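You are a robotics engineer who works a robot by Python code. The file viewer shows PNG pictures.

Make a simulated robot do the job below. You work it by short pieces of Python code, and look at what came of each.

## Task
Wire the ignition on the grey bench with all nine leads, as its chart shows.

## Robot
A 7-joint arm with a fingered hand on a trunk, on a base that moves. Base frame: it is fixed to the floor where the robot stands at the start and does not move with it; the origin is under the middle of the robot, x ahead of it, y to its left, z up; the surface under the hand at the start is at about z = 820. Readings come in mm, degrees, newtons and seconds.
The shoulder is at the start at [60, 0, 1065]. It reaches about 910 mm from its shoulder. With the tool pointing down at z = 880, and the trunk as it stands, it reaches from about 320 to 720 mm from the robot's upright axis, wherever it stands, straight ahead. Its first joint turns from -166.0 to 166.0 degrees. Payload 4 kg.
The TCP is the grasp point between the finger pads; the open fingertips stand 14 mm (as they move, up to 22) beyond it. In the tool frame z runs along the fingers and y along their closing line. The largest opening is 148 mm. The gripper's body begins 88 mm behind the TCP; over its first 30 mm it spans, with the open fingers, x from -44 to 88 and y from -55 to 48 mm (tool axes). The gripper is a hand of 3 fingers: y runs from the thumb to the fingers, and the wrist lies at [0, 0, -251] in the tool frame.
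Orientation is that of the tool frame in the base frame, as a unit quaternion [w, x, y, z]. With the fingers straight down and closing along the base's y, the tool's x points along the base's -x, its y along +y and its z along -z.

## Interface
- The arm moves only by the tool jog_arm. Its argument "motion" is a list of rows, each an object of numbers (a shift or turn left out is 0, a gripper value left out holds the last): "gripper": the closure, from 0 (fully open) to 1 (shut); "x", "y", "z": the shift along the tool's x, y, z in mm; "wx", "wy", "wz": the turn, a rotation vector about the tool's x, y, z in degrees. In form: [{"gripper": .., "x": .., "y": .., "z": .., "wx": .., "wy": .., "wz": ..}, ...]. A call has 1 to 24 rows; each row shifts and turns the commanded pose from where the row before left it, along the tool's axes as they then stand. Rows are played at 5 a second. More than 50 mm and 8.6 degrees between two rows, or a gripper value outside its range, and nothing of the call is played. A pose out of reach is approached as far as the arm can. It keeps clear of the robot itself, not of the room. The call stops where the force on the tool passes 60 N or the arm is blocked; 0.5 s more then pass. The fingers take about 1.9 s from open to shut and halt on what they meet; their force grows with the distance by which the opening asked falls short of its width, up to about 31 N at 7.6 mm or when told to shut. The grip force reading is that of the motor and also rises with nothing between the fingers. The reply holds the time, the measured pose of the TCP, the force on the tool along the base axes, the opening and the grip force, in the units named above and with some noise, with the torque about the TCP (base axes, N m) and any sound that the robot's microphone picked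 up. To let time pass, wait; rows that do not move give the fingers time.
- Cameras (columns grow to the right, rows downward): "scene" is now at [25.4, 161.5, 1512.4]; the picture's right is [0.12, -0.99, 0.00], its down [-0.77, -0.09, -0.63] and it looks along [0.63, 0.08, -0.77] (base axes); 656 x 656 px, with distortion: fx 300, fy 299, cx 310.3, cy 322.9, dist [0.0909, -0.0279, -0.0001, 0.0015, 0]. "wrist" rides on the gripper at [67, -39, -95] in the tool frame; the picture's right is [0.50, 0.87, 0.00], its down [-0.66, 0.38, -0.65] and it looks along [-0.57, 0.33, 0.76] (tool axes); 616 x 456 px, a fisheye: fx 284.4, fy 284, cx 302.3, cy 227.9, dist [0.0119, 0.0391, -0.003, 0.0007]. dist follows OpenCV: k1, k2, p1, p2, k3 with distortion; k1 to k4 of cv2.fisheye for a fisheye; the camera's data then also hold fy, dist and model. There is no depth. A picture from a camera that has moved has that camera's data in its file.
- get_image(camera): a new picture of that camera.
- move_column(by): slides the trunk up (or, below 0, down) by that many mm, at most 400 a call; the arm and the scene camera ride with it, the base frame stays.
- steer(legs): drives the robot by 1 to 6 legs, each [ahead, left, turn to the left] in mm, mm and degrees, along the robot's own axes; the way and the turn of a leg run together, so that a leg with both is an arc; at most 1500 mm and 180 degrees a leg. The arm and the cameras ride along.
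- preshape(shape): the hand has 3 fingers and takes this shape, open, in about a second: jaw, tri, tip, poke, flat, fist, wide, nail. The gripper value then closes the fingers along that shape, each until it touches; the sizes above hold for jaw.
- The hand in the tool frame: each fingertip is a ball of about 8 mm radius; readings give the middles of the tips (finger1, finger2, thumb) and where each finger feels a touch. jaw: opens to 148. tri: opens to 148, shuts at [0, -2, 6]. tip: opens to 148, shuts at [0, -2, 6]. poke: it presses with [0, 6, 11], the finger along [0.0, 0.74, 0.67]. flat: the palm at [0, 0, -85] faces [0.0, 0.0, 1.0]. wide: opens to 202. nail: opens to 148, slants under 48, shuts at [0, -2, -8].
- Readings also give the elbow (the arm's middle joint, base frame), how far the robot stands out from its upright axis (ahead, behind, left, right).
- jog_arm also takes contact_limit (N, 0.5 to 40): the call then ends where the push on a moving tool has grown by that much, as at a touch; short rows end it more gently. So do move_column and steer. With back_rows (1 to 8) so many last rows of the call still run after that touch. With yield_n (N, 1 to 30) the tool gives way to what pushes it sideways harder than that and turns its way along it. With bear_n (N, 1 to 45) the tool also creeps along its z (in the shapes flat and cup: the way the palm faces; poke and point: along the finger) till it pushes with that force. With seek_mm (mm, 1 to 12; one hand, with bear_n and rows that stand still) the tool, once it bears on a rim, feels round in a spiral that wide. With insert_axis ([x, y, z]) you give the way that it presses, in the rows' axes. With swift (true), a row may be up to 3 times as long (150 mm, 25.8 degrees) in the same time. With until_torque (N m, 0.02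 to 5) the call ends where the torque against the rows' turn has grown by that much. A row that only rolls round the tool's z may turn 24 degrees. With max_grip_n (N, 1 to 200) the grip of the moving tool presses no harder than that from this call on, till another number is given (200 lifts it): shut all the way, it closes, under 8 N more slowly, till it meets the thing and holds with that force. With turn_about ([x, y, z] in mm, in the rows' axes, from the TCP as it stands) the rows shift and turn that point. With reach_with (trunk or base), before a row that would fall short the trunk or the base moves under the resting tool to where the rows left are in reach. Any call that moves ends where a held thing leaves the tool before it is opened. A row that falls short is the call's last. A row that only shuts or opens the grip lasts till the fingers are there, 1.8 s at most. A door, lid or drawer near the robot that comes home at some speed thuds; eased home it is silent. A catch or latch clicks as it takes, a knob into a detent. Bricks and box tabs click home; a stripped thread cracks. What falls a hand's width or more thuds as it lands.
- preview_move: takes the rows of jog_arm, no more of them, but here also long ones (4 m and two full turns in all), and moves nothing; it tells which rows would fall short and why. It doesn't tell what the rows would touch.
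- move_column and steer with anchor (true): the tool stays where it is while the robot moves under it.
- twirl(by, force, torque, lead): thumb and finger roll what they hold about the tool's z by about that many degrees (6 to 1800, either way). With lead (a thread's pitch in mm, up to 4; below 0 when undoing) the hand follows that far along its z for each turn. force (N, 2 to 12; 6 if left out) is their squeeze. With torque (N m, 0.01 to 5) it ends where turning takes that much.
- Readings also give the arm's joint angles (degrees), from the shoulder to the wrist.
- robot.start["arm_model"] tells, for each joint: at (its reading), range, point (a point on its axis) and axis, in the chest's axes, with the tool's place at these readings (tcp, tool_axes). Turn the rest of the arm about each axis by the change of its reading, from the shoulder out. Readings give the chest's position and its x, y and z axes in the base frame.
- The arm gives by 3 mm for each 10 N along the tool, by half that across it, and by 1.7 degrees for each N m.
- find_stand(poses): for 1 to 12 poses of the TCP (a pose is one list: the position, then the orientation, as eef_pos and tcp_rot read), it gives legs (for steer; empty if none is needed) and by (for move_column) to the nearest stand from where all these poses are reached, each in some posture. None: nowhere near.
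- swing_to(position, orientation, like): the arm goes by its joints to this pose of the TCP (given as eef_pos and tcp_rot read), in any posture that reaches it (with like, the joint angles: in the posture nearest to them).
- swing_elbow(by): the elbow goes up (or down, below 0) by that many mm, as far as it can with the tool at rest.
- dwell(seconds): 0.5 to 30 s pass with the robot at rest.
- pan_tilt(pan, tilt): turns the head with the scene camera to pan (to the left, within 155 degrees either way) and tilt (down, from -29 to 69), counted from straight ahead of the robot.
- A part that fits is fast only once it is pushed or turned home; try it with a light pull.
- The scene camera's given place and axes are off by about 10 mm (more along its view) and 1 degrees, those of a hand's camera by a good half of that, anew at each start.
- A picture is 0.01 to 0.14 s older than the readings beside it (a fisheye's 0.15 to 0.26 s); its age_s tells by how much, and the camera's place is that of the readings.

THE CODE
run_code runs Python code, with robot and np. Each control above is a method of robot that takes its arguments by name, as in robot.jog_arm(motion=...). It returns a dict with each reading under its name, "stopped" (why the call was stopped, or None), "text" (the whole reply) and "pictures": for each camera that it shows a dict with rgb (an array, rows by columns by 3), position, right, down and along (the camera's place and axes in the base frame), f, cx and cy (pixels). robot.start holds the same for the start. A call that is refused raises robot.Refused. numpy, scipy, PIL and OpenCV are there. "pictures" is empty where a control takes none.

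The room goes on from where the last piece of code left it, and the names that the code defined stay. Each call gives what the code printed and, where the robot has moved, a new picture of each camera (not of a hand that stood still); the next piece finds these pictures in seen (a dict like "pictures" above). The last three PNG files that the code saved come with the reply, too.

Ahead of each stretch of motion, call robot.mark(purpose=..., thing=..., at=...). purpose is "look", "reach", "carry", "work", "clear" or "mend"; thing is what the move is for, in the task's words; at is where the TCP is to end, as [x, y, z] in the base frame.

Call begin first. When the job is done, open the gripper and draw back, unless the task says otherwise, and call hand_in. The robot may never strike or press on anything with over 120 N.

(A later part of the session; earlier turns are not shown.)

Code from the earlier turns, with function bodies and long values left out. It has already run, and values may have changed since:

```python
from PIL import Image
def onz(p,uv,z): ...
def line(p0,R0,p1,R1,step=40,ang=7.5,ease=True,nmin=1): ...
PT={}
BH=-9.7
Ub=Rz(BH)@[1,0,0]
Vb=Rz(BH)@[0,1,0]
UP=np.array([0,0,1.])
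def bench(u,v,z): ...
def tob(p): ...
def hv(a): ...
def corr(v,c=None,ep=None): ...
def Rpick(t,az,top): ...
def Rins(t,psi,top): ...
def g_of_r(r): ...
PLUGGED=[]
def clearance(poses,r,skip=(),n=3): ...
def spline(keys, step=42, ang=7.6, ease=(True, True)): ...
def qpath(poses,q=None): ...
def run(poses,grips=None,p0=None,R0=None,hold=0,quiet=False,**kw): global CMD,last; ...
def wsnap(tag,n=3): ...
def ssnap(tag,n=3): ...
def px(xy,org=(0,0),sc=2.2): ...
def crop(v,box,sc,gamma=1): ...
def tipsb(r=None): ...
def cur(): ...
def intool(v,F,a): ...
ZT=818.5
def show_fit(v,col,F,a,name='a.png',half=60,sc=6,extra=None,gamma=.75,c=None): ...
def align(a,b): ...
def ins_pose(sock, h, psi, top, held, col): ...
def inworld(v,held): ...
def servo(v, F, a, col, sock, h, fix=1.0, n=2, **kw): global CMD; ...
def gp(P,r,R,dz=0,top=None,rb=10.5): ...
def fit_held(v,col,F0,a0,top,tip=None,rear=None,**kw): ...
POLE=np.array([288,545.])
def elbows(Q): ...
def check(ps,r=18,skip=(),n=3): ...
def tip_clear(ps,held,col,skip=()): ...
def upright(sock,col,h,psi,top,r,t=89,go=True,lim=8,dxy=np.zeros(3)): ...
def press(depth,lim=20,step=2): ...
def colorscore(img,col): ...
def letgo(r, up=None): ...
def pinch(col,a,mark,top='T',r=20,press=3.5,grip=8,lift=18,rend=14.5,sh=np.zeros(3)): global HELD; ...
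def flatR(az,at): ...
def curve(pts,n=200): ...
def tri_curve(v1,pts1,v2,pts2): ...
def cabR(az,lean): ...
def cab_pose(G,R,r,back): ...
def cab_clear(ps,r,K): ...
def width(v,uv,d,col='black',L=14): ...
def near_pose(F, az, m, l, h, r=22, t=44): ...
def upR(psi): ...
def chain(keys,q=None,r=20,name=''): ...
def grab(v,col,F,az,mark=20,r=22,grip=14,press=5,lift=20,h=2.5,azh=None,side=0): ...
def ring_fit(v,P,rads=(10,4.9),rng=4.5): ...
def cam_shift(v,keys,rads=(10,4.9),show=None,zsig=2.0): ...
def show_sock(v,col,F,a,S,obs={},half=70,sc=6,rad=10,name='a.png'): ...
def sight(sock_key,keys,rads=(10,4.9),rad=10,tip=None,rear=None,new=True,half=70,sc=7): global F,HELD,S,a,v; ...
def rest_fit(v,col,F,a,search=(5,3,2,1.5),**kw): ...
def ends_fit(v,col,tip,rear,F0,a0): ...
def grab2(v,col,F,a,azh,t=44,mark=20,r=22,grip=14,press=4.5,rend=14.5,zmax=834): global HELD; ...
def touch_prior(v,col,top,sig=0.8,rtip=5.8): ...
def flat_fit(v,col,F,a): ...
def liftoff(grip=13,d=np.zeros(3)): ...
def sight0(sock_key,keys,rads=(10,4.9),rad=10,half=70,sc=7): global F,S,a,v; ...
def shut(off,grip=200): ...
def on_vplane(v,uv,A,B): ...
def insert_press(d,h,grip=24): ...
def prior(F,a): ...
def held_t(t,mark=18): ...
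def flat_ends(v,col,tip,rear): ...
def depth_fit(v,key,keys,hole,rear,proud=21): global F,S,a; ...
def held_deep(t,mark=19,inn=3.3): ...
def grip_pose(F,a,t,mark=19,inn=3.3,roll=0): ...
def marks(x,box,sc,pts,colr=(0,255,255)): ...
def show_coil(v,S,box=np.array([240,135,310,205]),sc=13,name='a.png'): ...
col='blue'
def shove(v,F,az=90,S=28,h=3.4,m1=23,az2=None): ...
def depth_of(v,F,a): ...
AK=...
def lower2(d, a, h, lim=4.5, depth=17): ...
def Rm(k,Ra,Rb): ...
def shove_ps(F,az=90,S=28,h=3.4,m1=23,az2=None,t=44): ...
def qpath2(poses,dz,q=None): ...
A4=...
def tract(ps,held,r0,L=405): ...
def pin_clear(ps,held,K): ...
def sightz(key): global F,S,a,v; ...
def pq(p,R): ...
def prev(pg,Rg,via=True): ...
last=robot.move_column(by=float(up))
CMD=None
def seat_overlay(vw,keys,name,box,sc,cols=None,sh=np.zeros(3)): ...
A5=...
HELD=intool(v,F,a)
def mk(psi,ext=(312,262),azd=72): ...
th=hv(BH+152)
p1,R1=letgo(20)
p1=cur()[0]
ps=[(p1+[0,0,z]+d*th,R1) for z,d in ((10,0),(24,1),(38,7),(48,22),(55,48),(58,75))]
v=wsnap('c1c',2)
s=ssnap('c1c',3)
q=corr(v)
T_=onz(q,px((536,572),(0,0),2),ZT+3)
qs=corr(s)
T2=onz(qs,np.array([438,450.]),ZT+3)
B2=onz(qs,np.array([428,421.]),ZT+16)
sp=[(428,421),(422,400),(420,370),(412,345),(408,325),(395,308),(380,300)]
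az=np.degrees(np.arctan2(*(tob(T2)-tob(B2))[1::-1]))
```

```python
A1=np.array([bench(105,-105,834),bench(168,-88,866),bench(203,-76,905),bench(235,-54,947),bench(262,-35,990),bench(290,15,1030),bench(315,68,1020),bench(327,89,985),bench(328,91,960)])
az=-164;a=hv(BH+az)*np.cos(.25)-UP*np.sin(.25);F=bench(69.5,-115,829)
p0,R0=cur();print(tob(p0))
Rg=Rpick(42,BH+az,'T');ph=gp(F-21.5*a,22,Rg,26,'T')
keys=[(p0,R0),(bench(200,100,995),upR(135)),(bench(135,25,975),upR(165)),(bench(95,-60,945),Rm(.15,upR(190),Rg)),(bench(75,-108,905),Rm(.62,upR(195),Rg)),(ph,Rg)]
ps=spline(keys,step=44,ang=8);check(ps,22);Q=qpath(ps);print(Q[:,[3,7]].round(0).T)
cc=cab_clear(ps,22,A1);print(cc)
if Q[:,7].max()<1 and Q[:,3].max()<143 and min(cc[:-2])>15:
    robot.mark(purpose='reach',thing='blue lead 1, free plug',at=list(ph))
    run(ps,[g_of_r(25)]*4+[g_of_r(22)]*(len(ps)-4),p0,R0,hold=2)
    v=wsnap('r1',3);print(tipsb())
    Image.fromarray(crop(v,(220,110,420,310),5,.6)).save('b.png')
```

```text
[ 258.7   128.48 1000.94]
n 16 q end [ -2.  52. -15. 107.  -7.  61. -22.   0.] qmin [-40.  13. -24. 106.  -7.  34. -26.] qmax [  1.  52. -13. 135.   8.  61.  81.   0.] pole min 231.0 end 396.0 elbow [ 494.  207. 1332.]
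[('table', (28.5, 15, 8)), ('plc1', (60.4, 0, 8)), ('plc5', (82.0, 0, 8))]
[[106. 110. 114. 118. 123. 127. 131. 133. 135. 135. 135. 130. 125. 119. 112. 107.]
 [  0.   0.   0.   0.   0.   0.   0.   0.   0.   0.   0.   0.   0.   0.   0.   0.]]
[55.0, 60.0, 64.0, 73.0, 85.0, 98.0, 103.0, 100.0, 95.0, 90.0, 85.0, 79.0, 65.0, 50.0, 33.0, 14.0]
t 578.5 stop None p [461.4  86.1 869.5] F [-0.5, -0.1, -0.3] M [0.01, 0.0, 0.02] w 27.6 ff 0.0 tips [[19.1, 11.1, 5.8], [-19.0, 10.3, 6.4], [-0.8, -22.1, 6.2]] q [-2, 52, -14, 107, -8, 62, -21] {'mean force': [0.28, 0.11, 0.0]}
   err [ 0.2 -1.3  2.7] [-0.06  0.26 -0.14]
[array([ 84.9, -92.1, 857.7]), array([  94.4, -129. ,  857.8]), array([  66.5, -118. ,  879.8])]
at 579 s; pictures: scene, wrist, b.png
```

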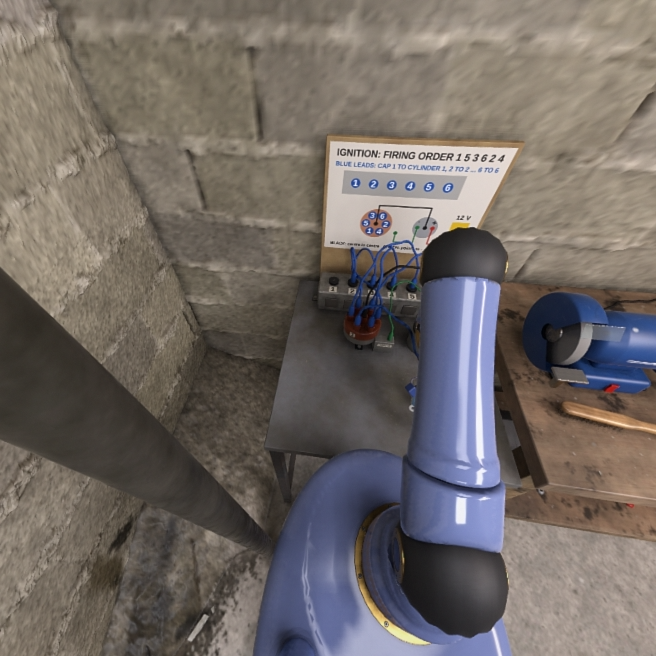

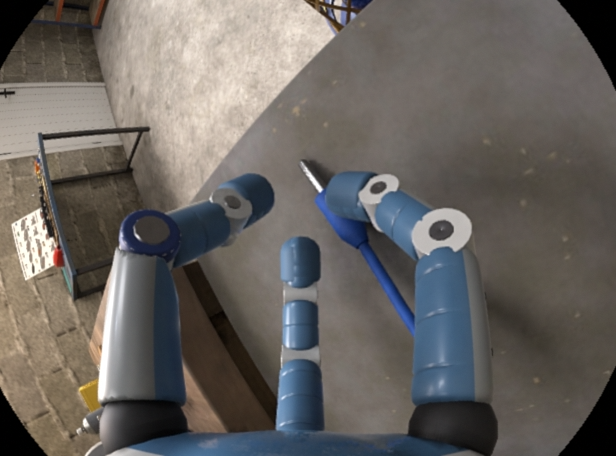

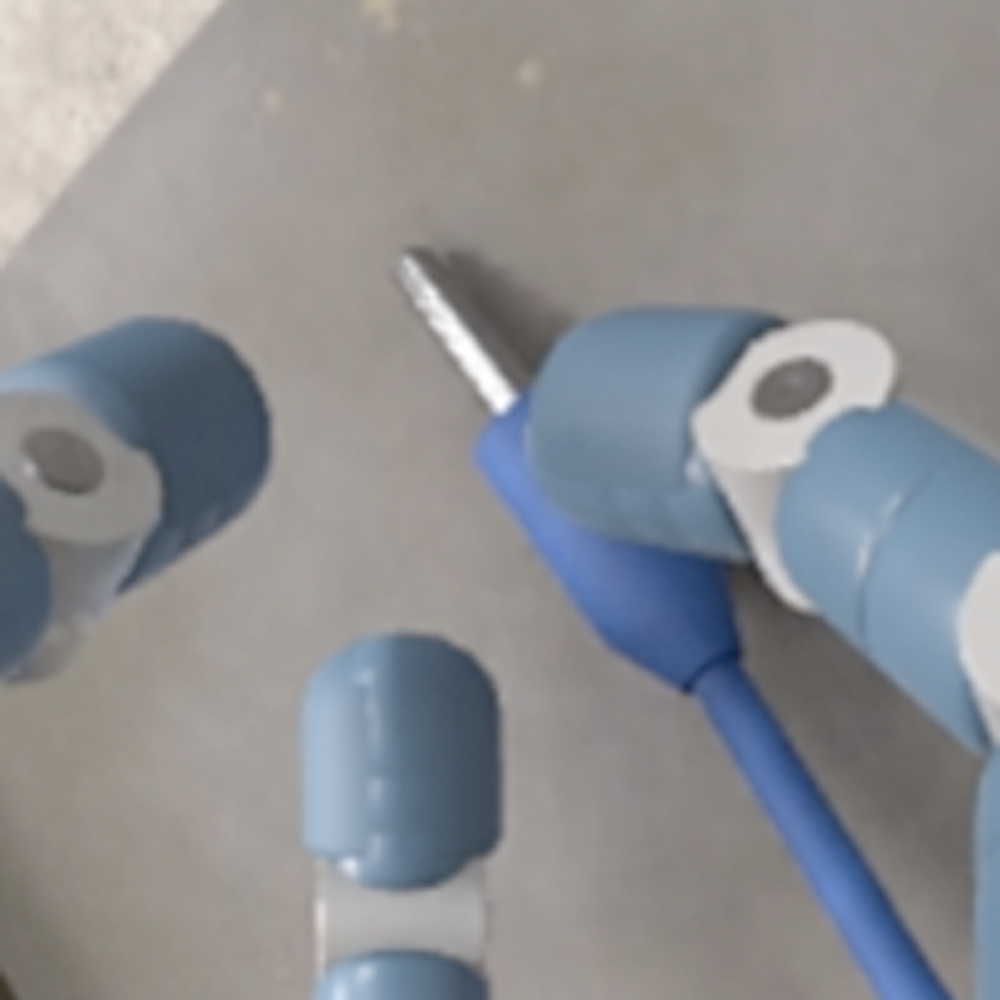

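```python
F,a,az=ends_fit(v,col,px((414,262),(220,110),5),px((713,675),(220,110),5),F,a);show_fit(v,col,F,a,half=80,sc=5)
```

```text
(72, 0.29) F [  73.2 -116.1  829.5] az -163.6 pitch 16.2 mid z 834.8
box (np.int64(250), np.int64(119), np.int64(410), np.int64(279)) sc 5
at 579 s; pictures: a.png
```

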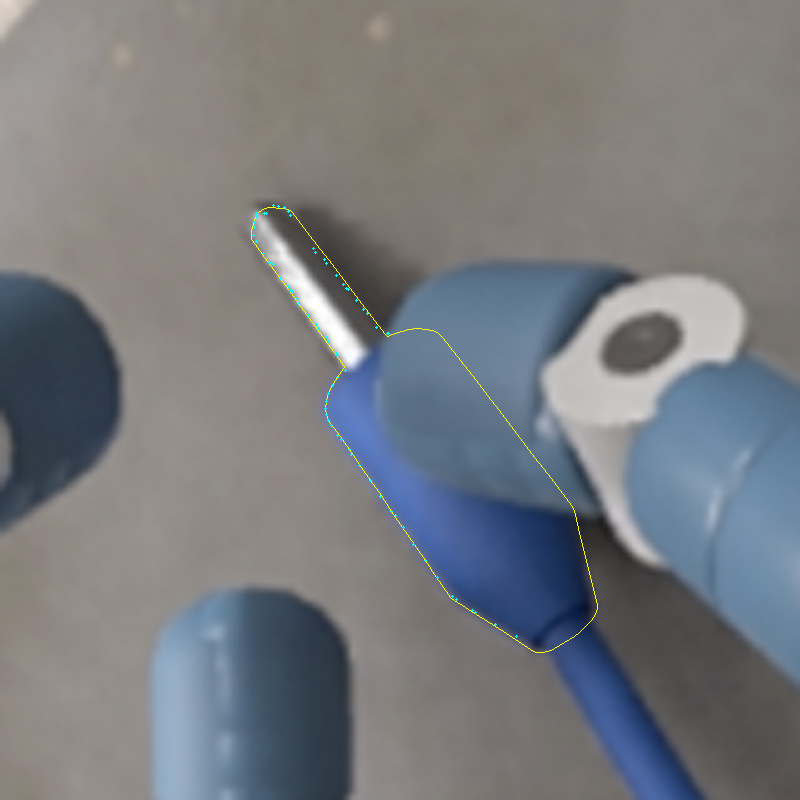

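```python
robot.mark(purpose='reach',thing='blue lead 1, free plug',at=list(F-21.5*a))
w=grab2(v,col,F,a,az,t=42,mark=22,press=3,rend=15,grip=15)
ok=last.get('touch') and all(t is not None for t in last['touch']) and last['finger_force']>12;print(ok)
if ok:
    robot.mark(purpose='carry',thing='blue lead 1 to cylinder 1',at=list(PT['z1']+[0,0,60]))
    w=liftoff(15,6*Ub+4*Vb)
    Image.fromarray(crop(w,(210,121,370,281),5,.6)).save('b.png')
```

```text
touch True [0.5, -1.4, 2.2] [[15.3, 12.8, 14.3], [-15.8, 12.9, 15.4], None] [array([ 88.4, -91.8, 829. ]), array([  99.2, -129.6,  828.5]), array([  70.6, -118. ,  849.7])]
shut [-0.7, -0.9, 2.0] 15.3 [[7.6, 4.8, 2.0], [-6.2, 5.1, 2.5], [0.8, -10.0, 6.4]] [array([ 88.9, -96.5, 829.3]), array([  95.5, -120.5,  828.9]), array([  78.3, -112.4,  843.6])]
box (np.int64(219), np.int64(120), np.int64(379), np.int64(280)) sc 5
True
t 582.9 stop None p [471.   91.2 866.9] F [0.6, -0.7, -0.2] M [0.01, -0.03, -0.01] w 20.5 ff 14.3 tips [[11.9, 6.3, 4.3], [-13.0, 6.3, 5.0], [-0.3, -14.2, 3.5]] q [-2, 52, -14, 105, -8, 62, -21] {'touch': [[8.2, 4.4, 3.6], [-6.8, 5.3, 2.6], [0.9, -9.5, 7.4]]}
   err [-1.1  2.1 -0.1] [-0.01  0.03 -0.04]
box (np.int64(210), np.int64(121), np.int64(370), np.int64(281)) sc 5
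at 583 s; pictures: scene, wrist, a.png, b.png
```

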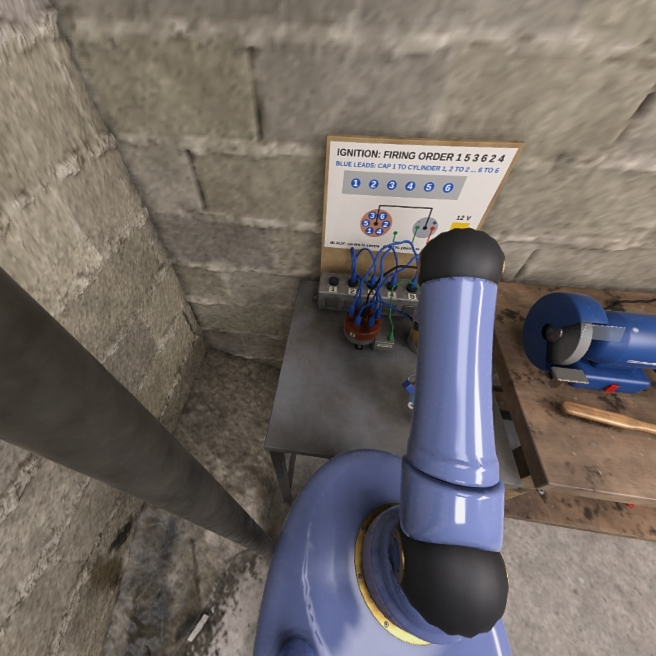

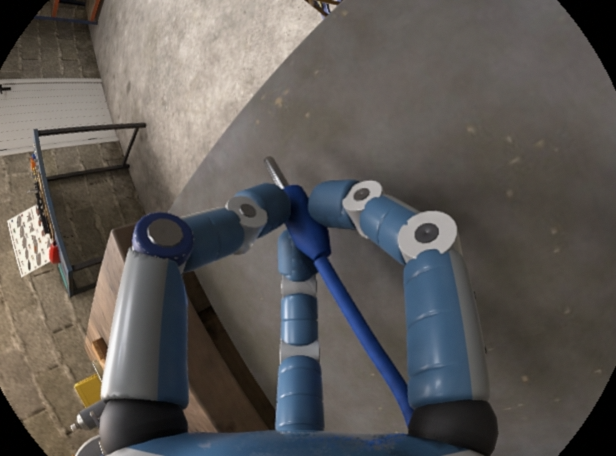

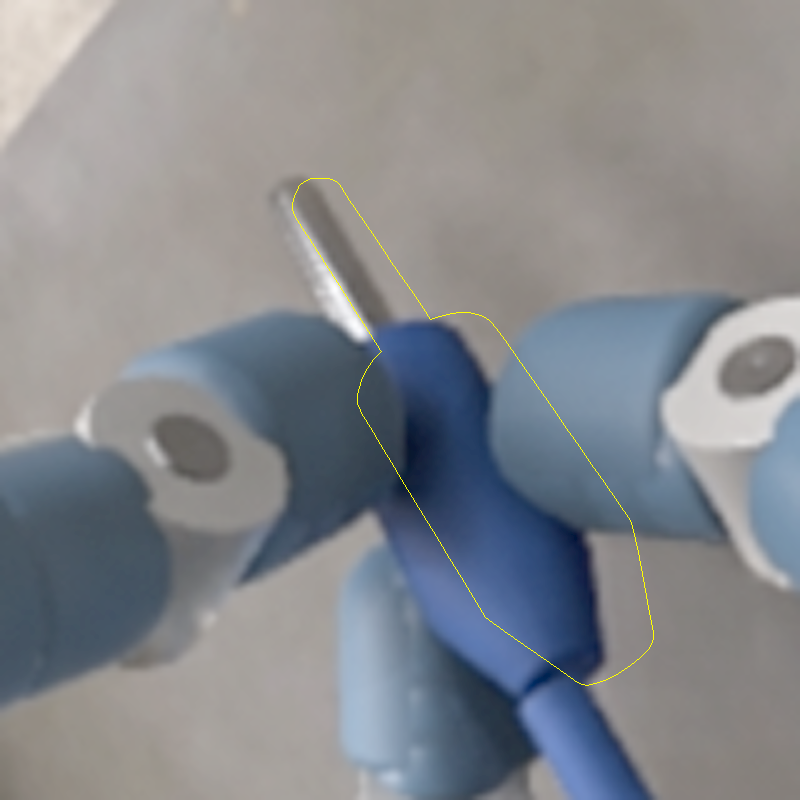

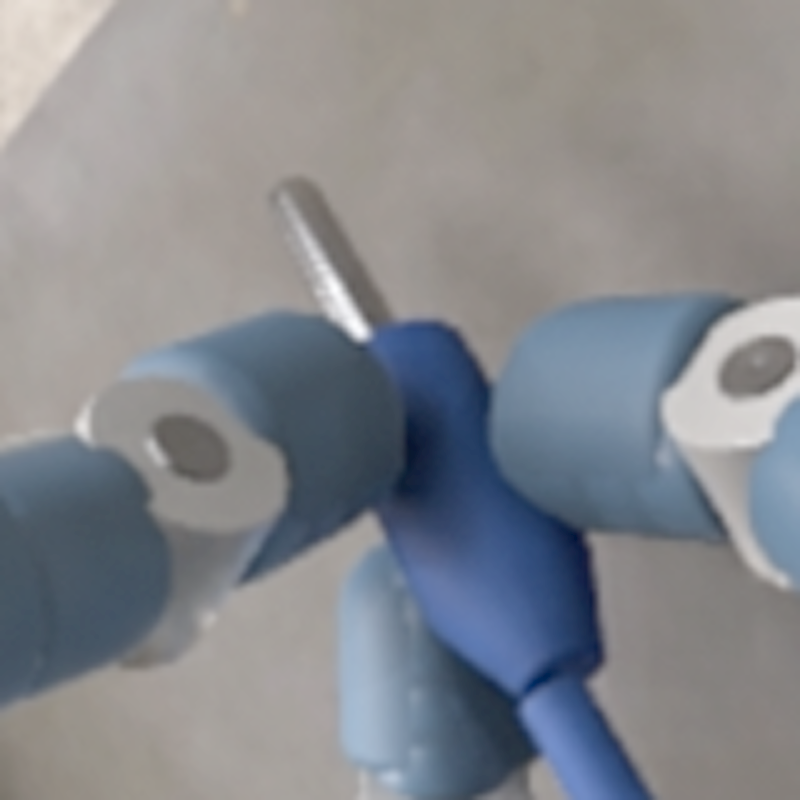

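```python
v=w
F,a=fit_held(v,col,*inworld(v,HELD),'T',tip=px((293,192),(210,121),5),rear=px((556,688),(210,121),5));HELD=intool(v,F,a);print(depth_of(v,F,a))
show_fit(v,col,F,a,half=80,sc=5,gamma=.6,c=np.array([290,201]))
p0,R0=CMD
for psi in (155,165,175):
    pe,Re=ins_pose(PT['z1'],60,psi,'T',HELD,col);Rt=Rins(62,BH+(psi+190)/2,'T')
    keys=[(p0,R0),(bench(135,-85,945),Rm(.3,R0,Rt)),(bench(180,0,1040),Rm(.65,R0,Rt)),(bench(225,115,1085),Rt),(bench(310,195,1080),Rm(.5,Rt,Re)),(bench(430,200,1055),Rm(.9,Rt,Re)),(pe,Re)]
    ps=spline(keys,step=42,ang=7.8);pb,Rb=ins_pose(PT['z1'],-30,psi,'T',HELD,col);check(ps+[(pb,Rb)],14,skip=('well1',));Q=qpath(ps+[(pb,Rb)]);print(Q[:,3].round(0),Q[:,7].max())
    print([min(cab_clear(ps+[(pb,Rb)],14,K)) for K in (A5,A4,AK)])
print('dist',[int(np.linalg.norm(p+R@(HELD[0]-36*HELD[1])-PT['c1']-[0,0,36])) for p,R in ps])
```

```text
(73, 0.65) F_tool [-0.8 -6.7 19.3] t 61.6 skew -1.2 marks [19.1, 19.0, 10.3] dist [13.8, 12.7, 14.1]
4.5
box (np.int64(210), np.int64(121), np.int64(370), np.int64(281)) sc 5
n 20 q end [-22.  65.  -4.  50. -24.  47.  59.   0.] qmin [-33.   2. -14.  46. -31.  30. -20.] qmax [ -2.  65.  -2. 128.  -1.  60.  66.   0.] pole min 244.0 end 330.0 elbow [ 526.  316. 1259.]
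[('block', (9.9, 19, 0)), ('plz2', (26.1, 19, 19)), ('well2', (30.2, 19, 16))]
[107. 111. 114. 117. 119. 121. 123. 125. 127. 128. 123. 115. 105.  96.  86.  75.  64.  53.  46.  50.] 0.15352956868886614
[80.0, 82.0, 73.0]
n 20 q end [-19.  62.  -2.  57. -23.  40.  49.   0.] qmin [-30.   1. -14.  54. -29.  27. -21.] qmax [ -2.  62.   0. 129.  -1.  60.  57.   0.] pole min 251.0 end 335.0 elbow [ 521.  305. 1278.]
[('block', (9.9, 19, 0)), ('plz2', (23.2, 19, 19)), ('well2', (30.5, 19, 16))]
[107. 111. 114. 117. 119. 121. 124. 126. 127. 129. 124. 116. 107.  98.  89.  79.  69.  59.  54.  57.] 0.14272707414922992
[71.0, 82.0, 73.0]
n 20 q end [-17.  60.   1.  62. -21.  34.  36.   0.] qmin [-27.   1. -14.  59. -25.  25. -21.] qmax [ -2.  60.   3. 129.   0.  60.  47.   0.] pole min 258.0 end 343.0 elbow [ 518.  290. 1290.]
[('block', (9.9, 19, 0)), ('plz2', (21.4, 19, 19)), ('well2', (31.2, 19, 16))]
[107. 111. 114. 117. 119. 122. 124. 126. 128. 129. 124. 117. 109. 100.  92.  82.  73.  64.  59.  62.] 0.1265691997893736
[60.0, 78.0, 73.0]
dist [295, 275, 256, 237, 217, 201, 187, 179, 177, 175, 169, 169, 171, 170, 174, 183, 195, 207, 214]
at 583 s; pictures: a.png
```

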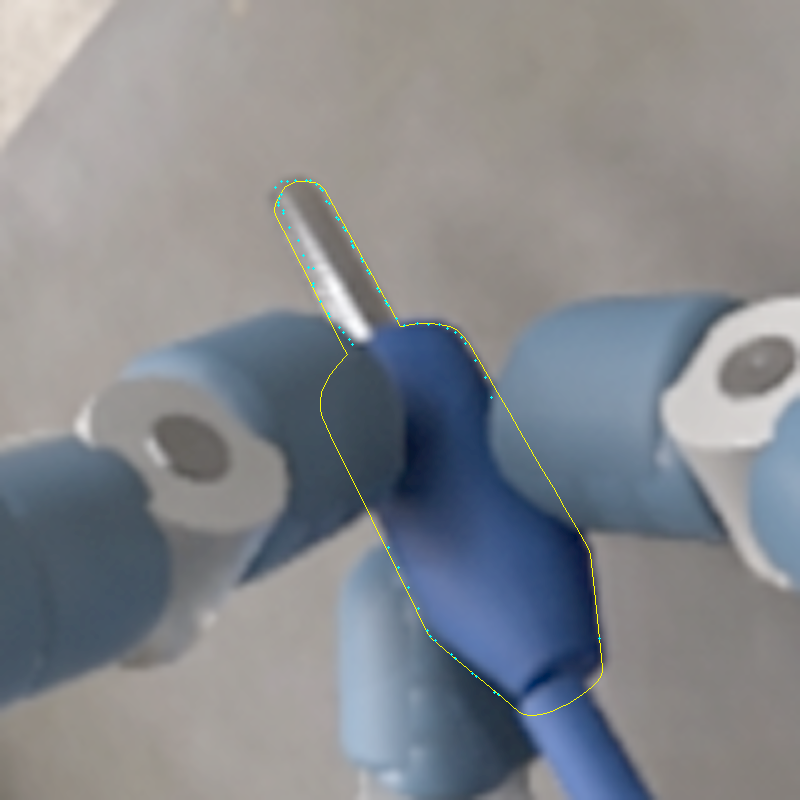

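```python
psi=168
pe,Re=ins_pose(PT['z1'],60,psi,'T',HELD,col);Rt=Rins(62,BH+180,'T')
keys=[(p0,R0),(bench(135,-85,955),Rm(.3,R0,Rt)),(bench(178,0,1070),Rm(.65,R0,Rt)),(bench(220,120,1125),Rt),(bench(305,210,1120),Rm(.5,Rt,Re)),(bench(430,208,1078),Rm(.9,Rt,Re)),(pe,Re)]
ps=spline(keys,step=42,ang=7.8);check(ps,14);Q=qpath(ps);E=elbows(Q)
assert Q[:,7].max()<1 and np.linalg.norm(E[:,:2]-POLE,axis=1).min()>200
robot.mark(purpose='carry',thing='blue lead 1 to cylinder 1',at=list(pe))
run(ps,hold=2)
v=wsnap('z1a',3)
show_fit(v,col,*inworld(v,HELD),half=80,sc=5,gamma=.6,c=np.array([290,201]))
Image.fromarray(crop(v,(0,0,616,456),2,0.8)).save('b.png')
```

```text
n 20 q end [-16.  54.   4.  56. -25.  48.  42.   0.] qmin [-26.  -4. -14.  56. -27.  33. -21.] qmax [ -2.  54.   5. 125.  -1.  61.  53.   0.] pole min 257.0 end 335.0 elbow [ 504.  289. 1318.]
[('table', (46.8, 0, 8)), ('board', (47.7, 19, 12)), ('plz2', (75.6, 19, 16))]
t 587.5 stop None p [ 927.   295.  1020.9] F [0.4, 0.1, -0.3] M [0.02, 0.02, -0.02] w 19.6 ff 15.3 tips [[11.8, 7.3, 4.1], [-11.7, 7.1, 3.8], [0.0, -11.8, 2.9]] q [-16, 55, 4, 55, -24, 48, 42] {'mean force': [-0.03, 0.33, -0.21], 'touch': [[6.9, 5.2, 2.5], [-7.4, 6.1, 2.9], [1.3, -6.9, 6.4]]}
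   err [ 1.8  1.7 -2. ] [0.2  0.21 0.02]
box (np.int64(210), np.int64(121), np.int64(370), np.int64(281)) sc 5
at 588 s; pictures: scene, wrist, a.png, b.png
```

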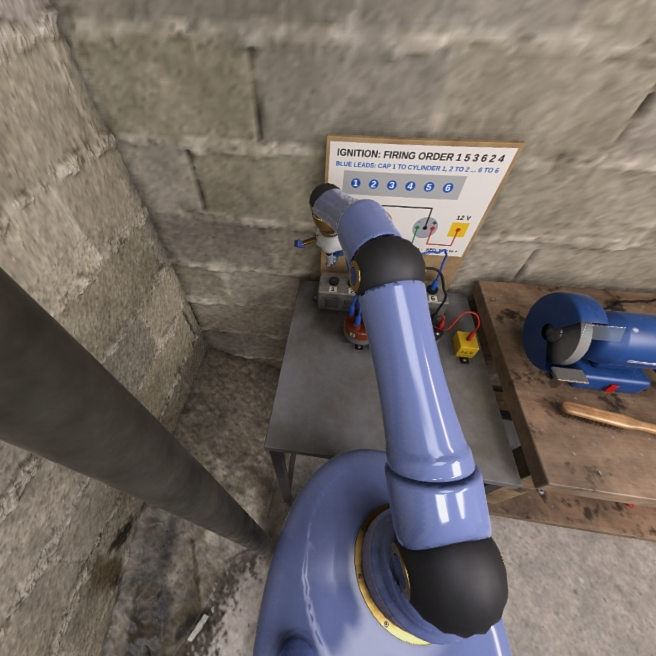

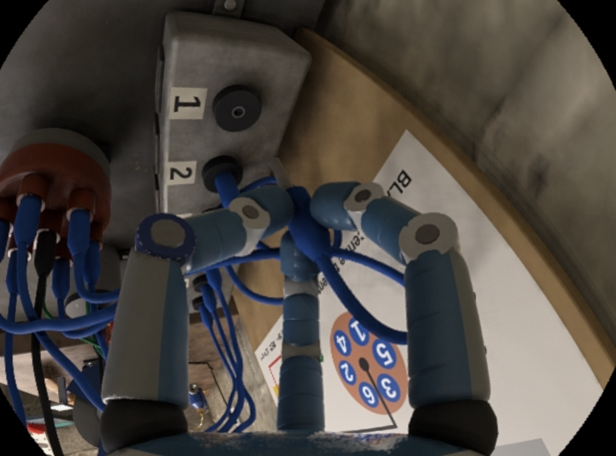

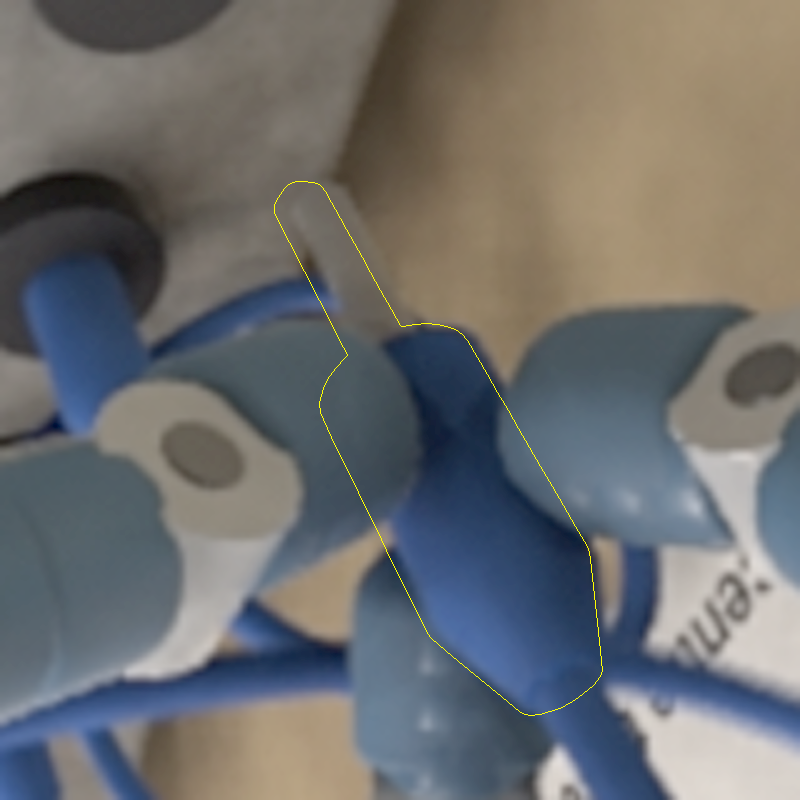

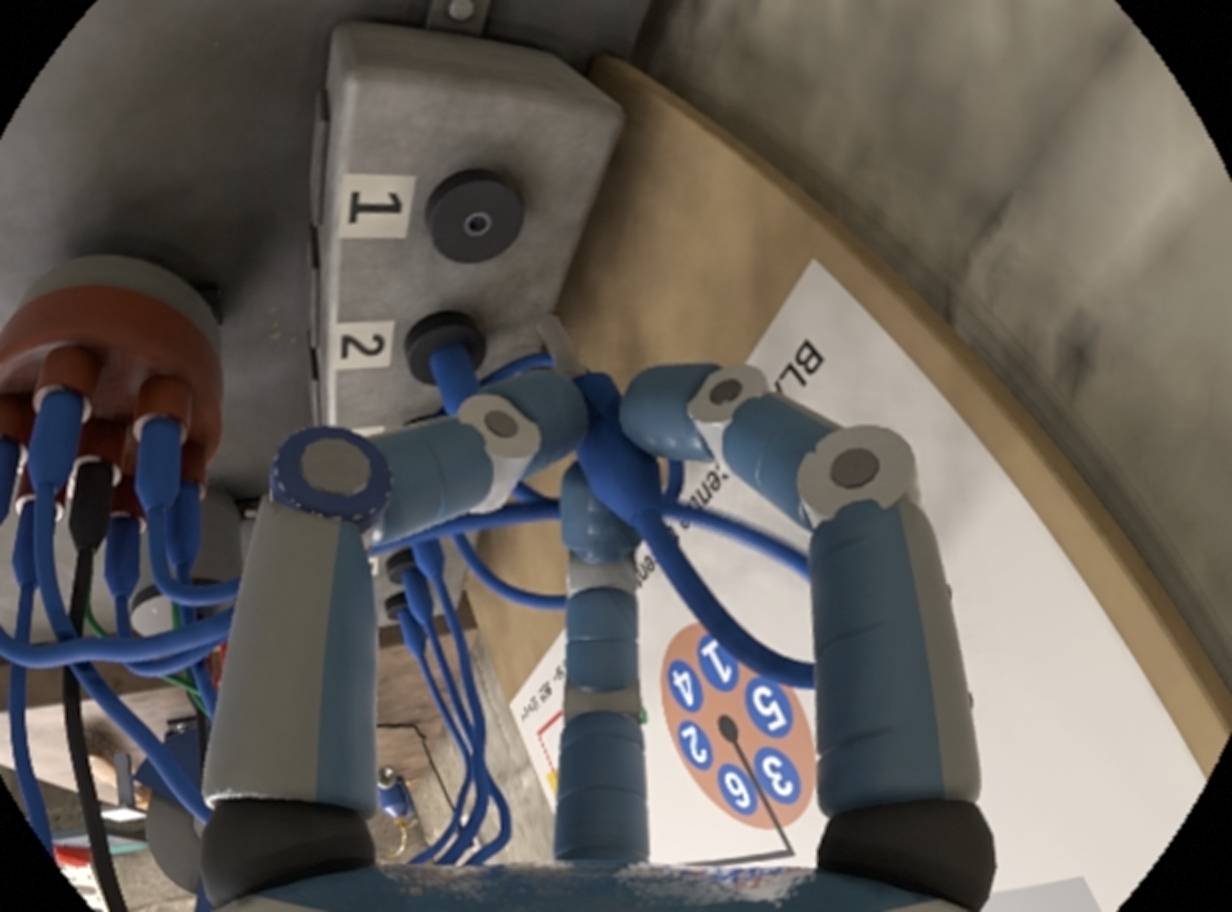

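```python
F,a=fit_held(v,col,*inworld(v,HELD),'T',tip=px((322,202),(210,121),5),rear=px((570,688),(210,121),5));HELD=intool(v,F,a);print(depth_of(v,F,a),a)
show_fit(v,col,F,a,name='c.png',half=80,sc=5,gamma=.6,c=np.array([290,201]))
sh,obs=cam_shift(v,['z1'],(4.8,3.4))
S=onz(corr(v),obs['z1'],PT['z1'][2]+.5);print(F+30*a-S)
p0,R0=v['tcp'],v['R'];A=align(a,-UP);p1=S+UP*17+A@(p0-(F+30*a));R1=A@R0
ps=line(p0,R0,p1,R1,step=16,ang=4,ease=True);Q=qpath(ps+[(p1-[0,0,50],R1)]);print(Q[:,[3,7]].round(1).T,clearance(ps+[(p1-[0,0,46],R1)],14,skip=('z1','well1')))
assert Q[:,7].max()<1 and abs(a[2])>.985 and np.linalg.norm(sh)<6
run(ps,None,p0,R0,hold=2)
sightz('z1');Image.fromarray(crop(v,(220,130,380,290),6,.5)).save('b.png')
```

```text
(65, 0.43) F_tool [-0.1 -5.2 18.4] t 65.0 skew -0.1 marks [18.3, 18.5, 11.3] dist [13.0, 12.6, 12.5]
5.1 [ 0.04 -0.04 -1.  ]
box (np.int64(210), np.int64(121), np.int64(370), np.int64(281)) sc 5
z1 [-0.4 -0.6] 11.9 | 
shift [-0.5 -0.5  0.1] res [ 0. -0.]
[ 4.7   1.38 59.11]
[[54.5 54.4 54.1 53.9 55.1]
 [ 0.   0.2  0.2  0.   0. ]] [('block', (10.7, 4, 0)), ('plz2', (20.0, 4, 19)), ('well2', (29.2, 4, 16))]
t 589.6 stop None p [923.2 291.4 979.1] F [-0.4, 0.4, -0.6] M [-0.01, -0.02, 0.01] w 19.4 ff 15.0 tips [[12.0, 6.5, 4.3], [-11.9, 5.3, 4.1], [0.0, -11.8, 2.9]] q [-15, 58, 5, 55, -22, 46, 41] {'mean force': [0.22, -0.19, -0.03], 'touch': [[6.9, 3.7, 2.9], [-7.0, 4.6, 2.4], [1.2, -8.4, 5.5]]}
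   err [-1.2 -0.5 -0. ] [-0.36 -0.29  0.03]
z1 [-1.3 -1.3] 13.6 | 
shift [-1.4 -1.2  0.2] res [ 0. -0.]
tip-S [-0.1 -0.1 17. ] [ 0.01 -0.01 -1.  ]
box (np.int64(208), np.int64(101), np.int64(348), np.int64(241)) 7
at 590 s; pictures: scene, wrist, c.png, a.png, b.png
```

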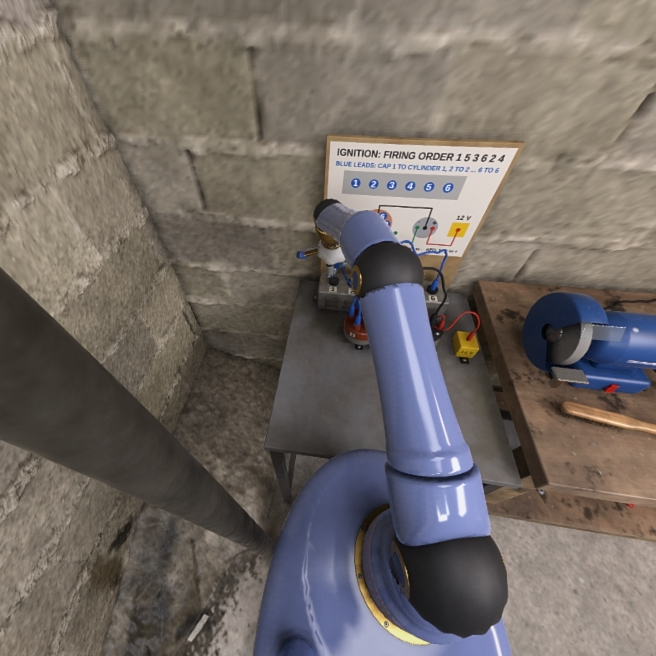

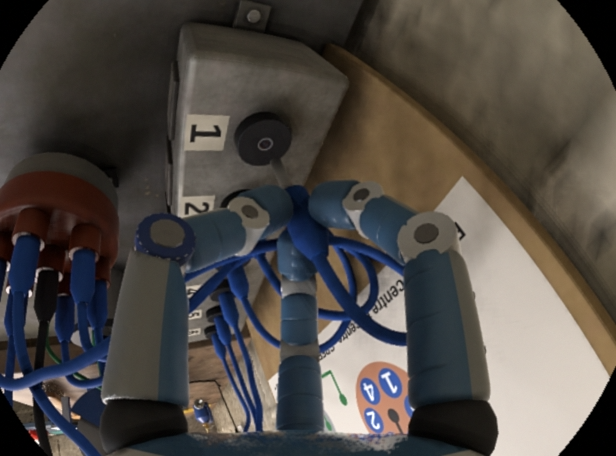

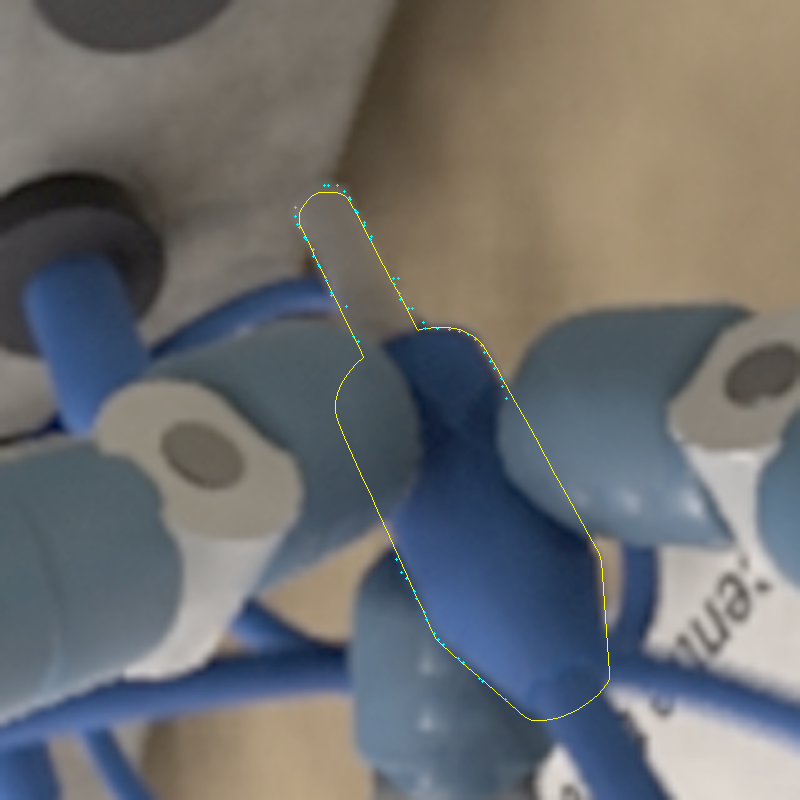

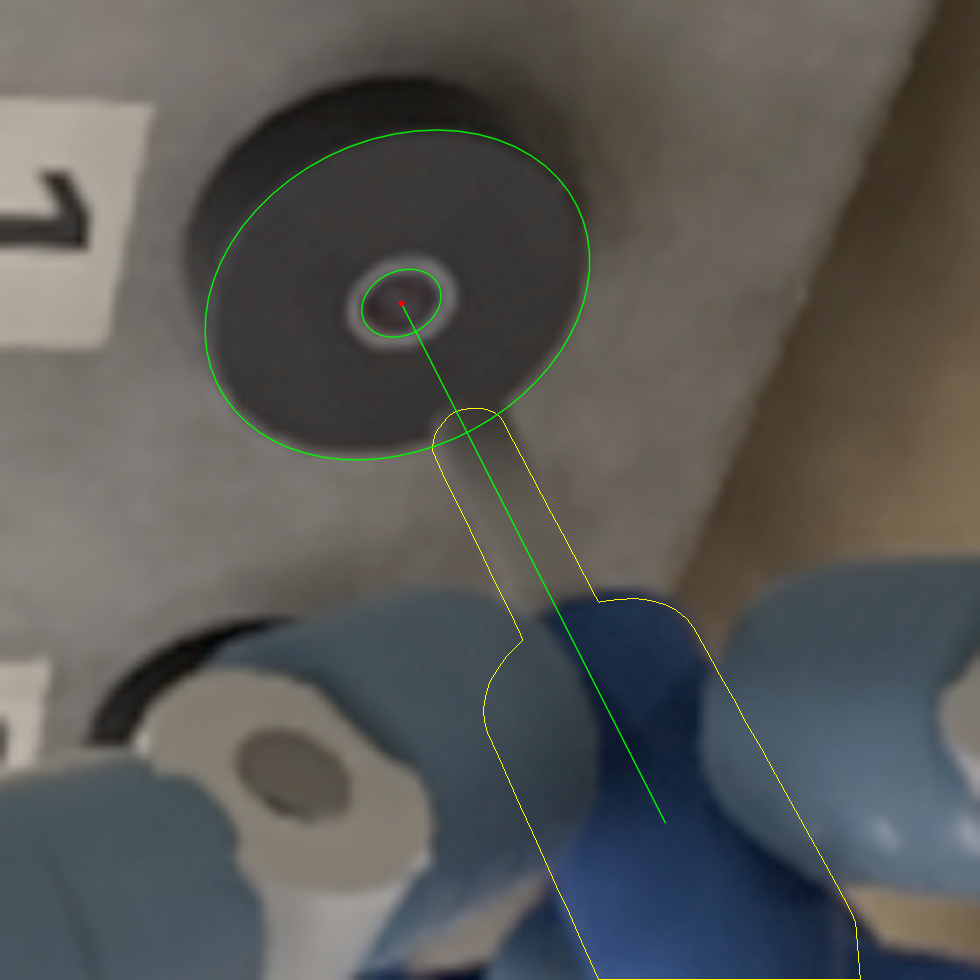

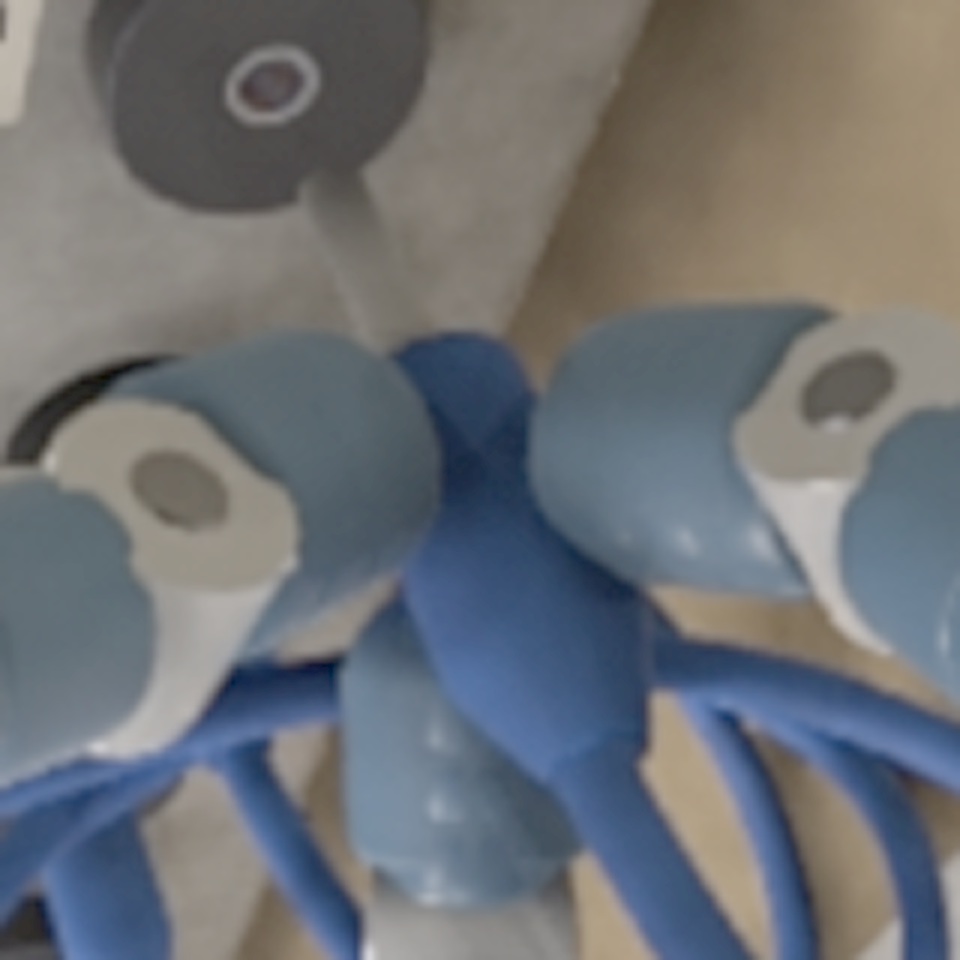

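```python
servo(v,F,a,col,S,3.5,fix=0,hold=2)
sightz('z1')
```

```text
t 590.6 stop None p [921.9 291.6 966.2] F [-0.2, -0.5, 0.3] M [0.01, 0.03, -0.02] w 19.4 ff 15.0 tips [[12.0, 6.5, 4.3], [-11.9, 5.3, 4.1], [0.0, -11.8, 2.9]] q [-15, 59, 4, 56, -22, 45, 42] {'mean force': [0.0, 0.17, -0.11], 'touch': [[7.4, 4.1, 2.9], [-6.8, 3.4, 2.9], [1.3, -8.0, 6.5]]}
   err [-1.3  0.   0.6] [ 0.12 -0.01 -0.12]
z1 [-2.2 -1. ] 10.8 | 
shift [-2.2 -1.   0. ] res [ 0. -0.]
tip-S [-0.4 -0.2  4.1] [ 0.01 -0.   -1.  ]
box (np.int64(212), np.int64(107), np.int64(352), np.int64(247)) 7
at 591 s; pictures: scene, wrist, a.png
```

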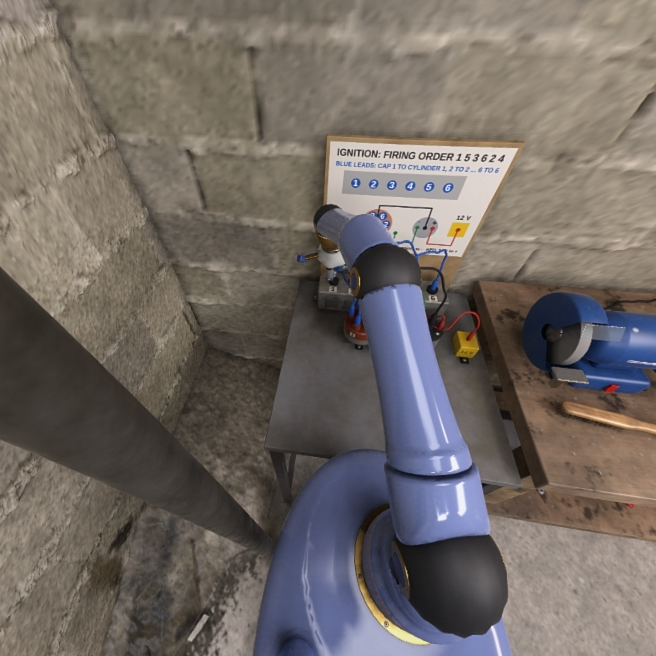

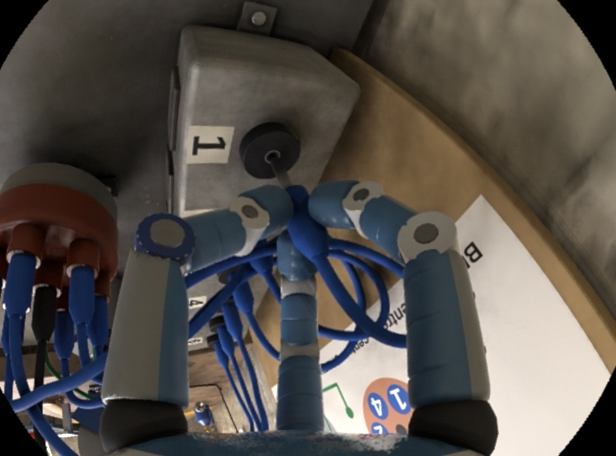

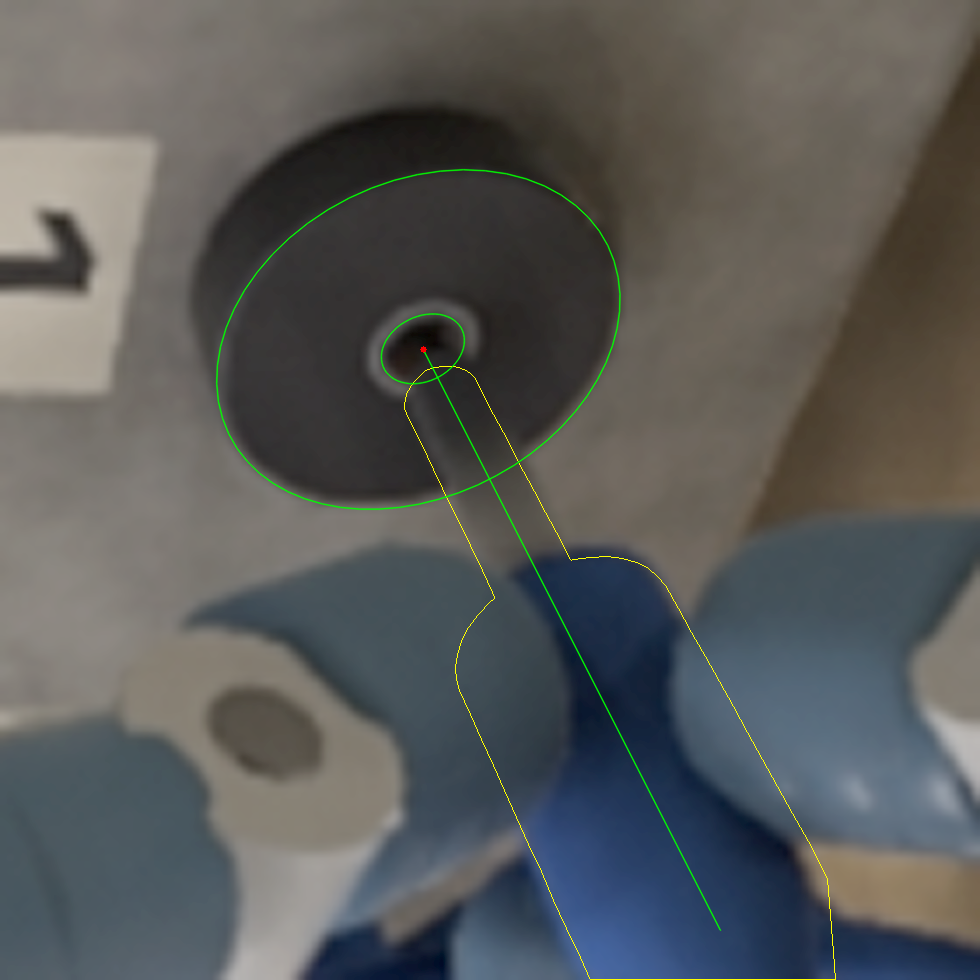

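```python
robot.mark(purpose='work',thing='blue lead 1: press the plug into cylinder 1',at=list(cur()[0]-[0,0,34]))
r_=insert_press(np.array([0.5,0.1,0]),4.1)
print(r_,last['force'],last.get('touch'),tipsb())
v=wsnap('z1p',3);Image.fromarray(crop(v,(200,110,400,310),5,.5)).save('a.png')
```

```text
t 593.2 stop stopped in row 11: the force on the tool changed by as much as was asked; the commanded pose now lies on the row's line, as far along as the tool got p [920.9 292.6 953.4] F [0.1, 0.3, -0.1] M [0.0, 0.0, 0.03] w 19.7 ff 15.5 tips [[11.9, 6.9, 3.7], [-11.9, 5.3, 4.1], [0.0, -11.8, 2.9]] q [-15, 60, 4, 56, -23, 44, 42] {'touch': [[8.1, 2.8, 3.3], [-7.3, 4.0, 3.5], [1.1, -8.1, 5.1]], 'stopped in row 11': "the force on the tool changed by as much as was asked; the commanded pose now lies on the row's line, as far along as the tool got"}
   err [-2.3  0.4  8.8] [-0.01 -0.02  0.08]
moved [ -0.6   0.3 -13. ]
in by 8.9
t 595.9 stop None p [921.9 291.7 932.7] F [-1.1, 0.9, 17.1] M [-0.03, -0.02, -0.01] w 19.0 ff 23.7 tips [[12.2, 8.1, 4.4], [-11.8, 6.3, 3.6], [0.0, -9.9, 2.2]] q [-16, 62, 3, 56, -23, 41, 43] {'touch': [[7.4, 6.3, 2.9], [-7.6, 4.4, 2.9], [0.6, -5.7, 3.9]], 'heard': 'snap'}
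   err [-0.2  0.1  9.6] [ 0.05 -0.21  0.07]
HEARD snap moved [ -0.1  -0.5 -21. ]
snap [-1.1, 0.9, 17.1] [[7.4, 6.3, 2.9], [-7.6, 4.4, 2.9], [0.6, -5.7, 3.9]] [array([516.7, 178.7, 932.2]), array([509.9, 155.6, 932.2]), array([497.4, 170.3, 926.5])]
at 596 s; pictures: scene, wrist, a.png
```

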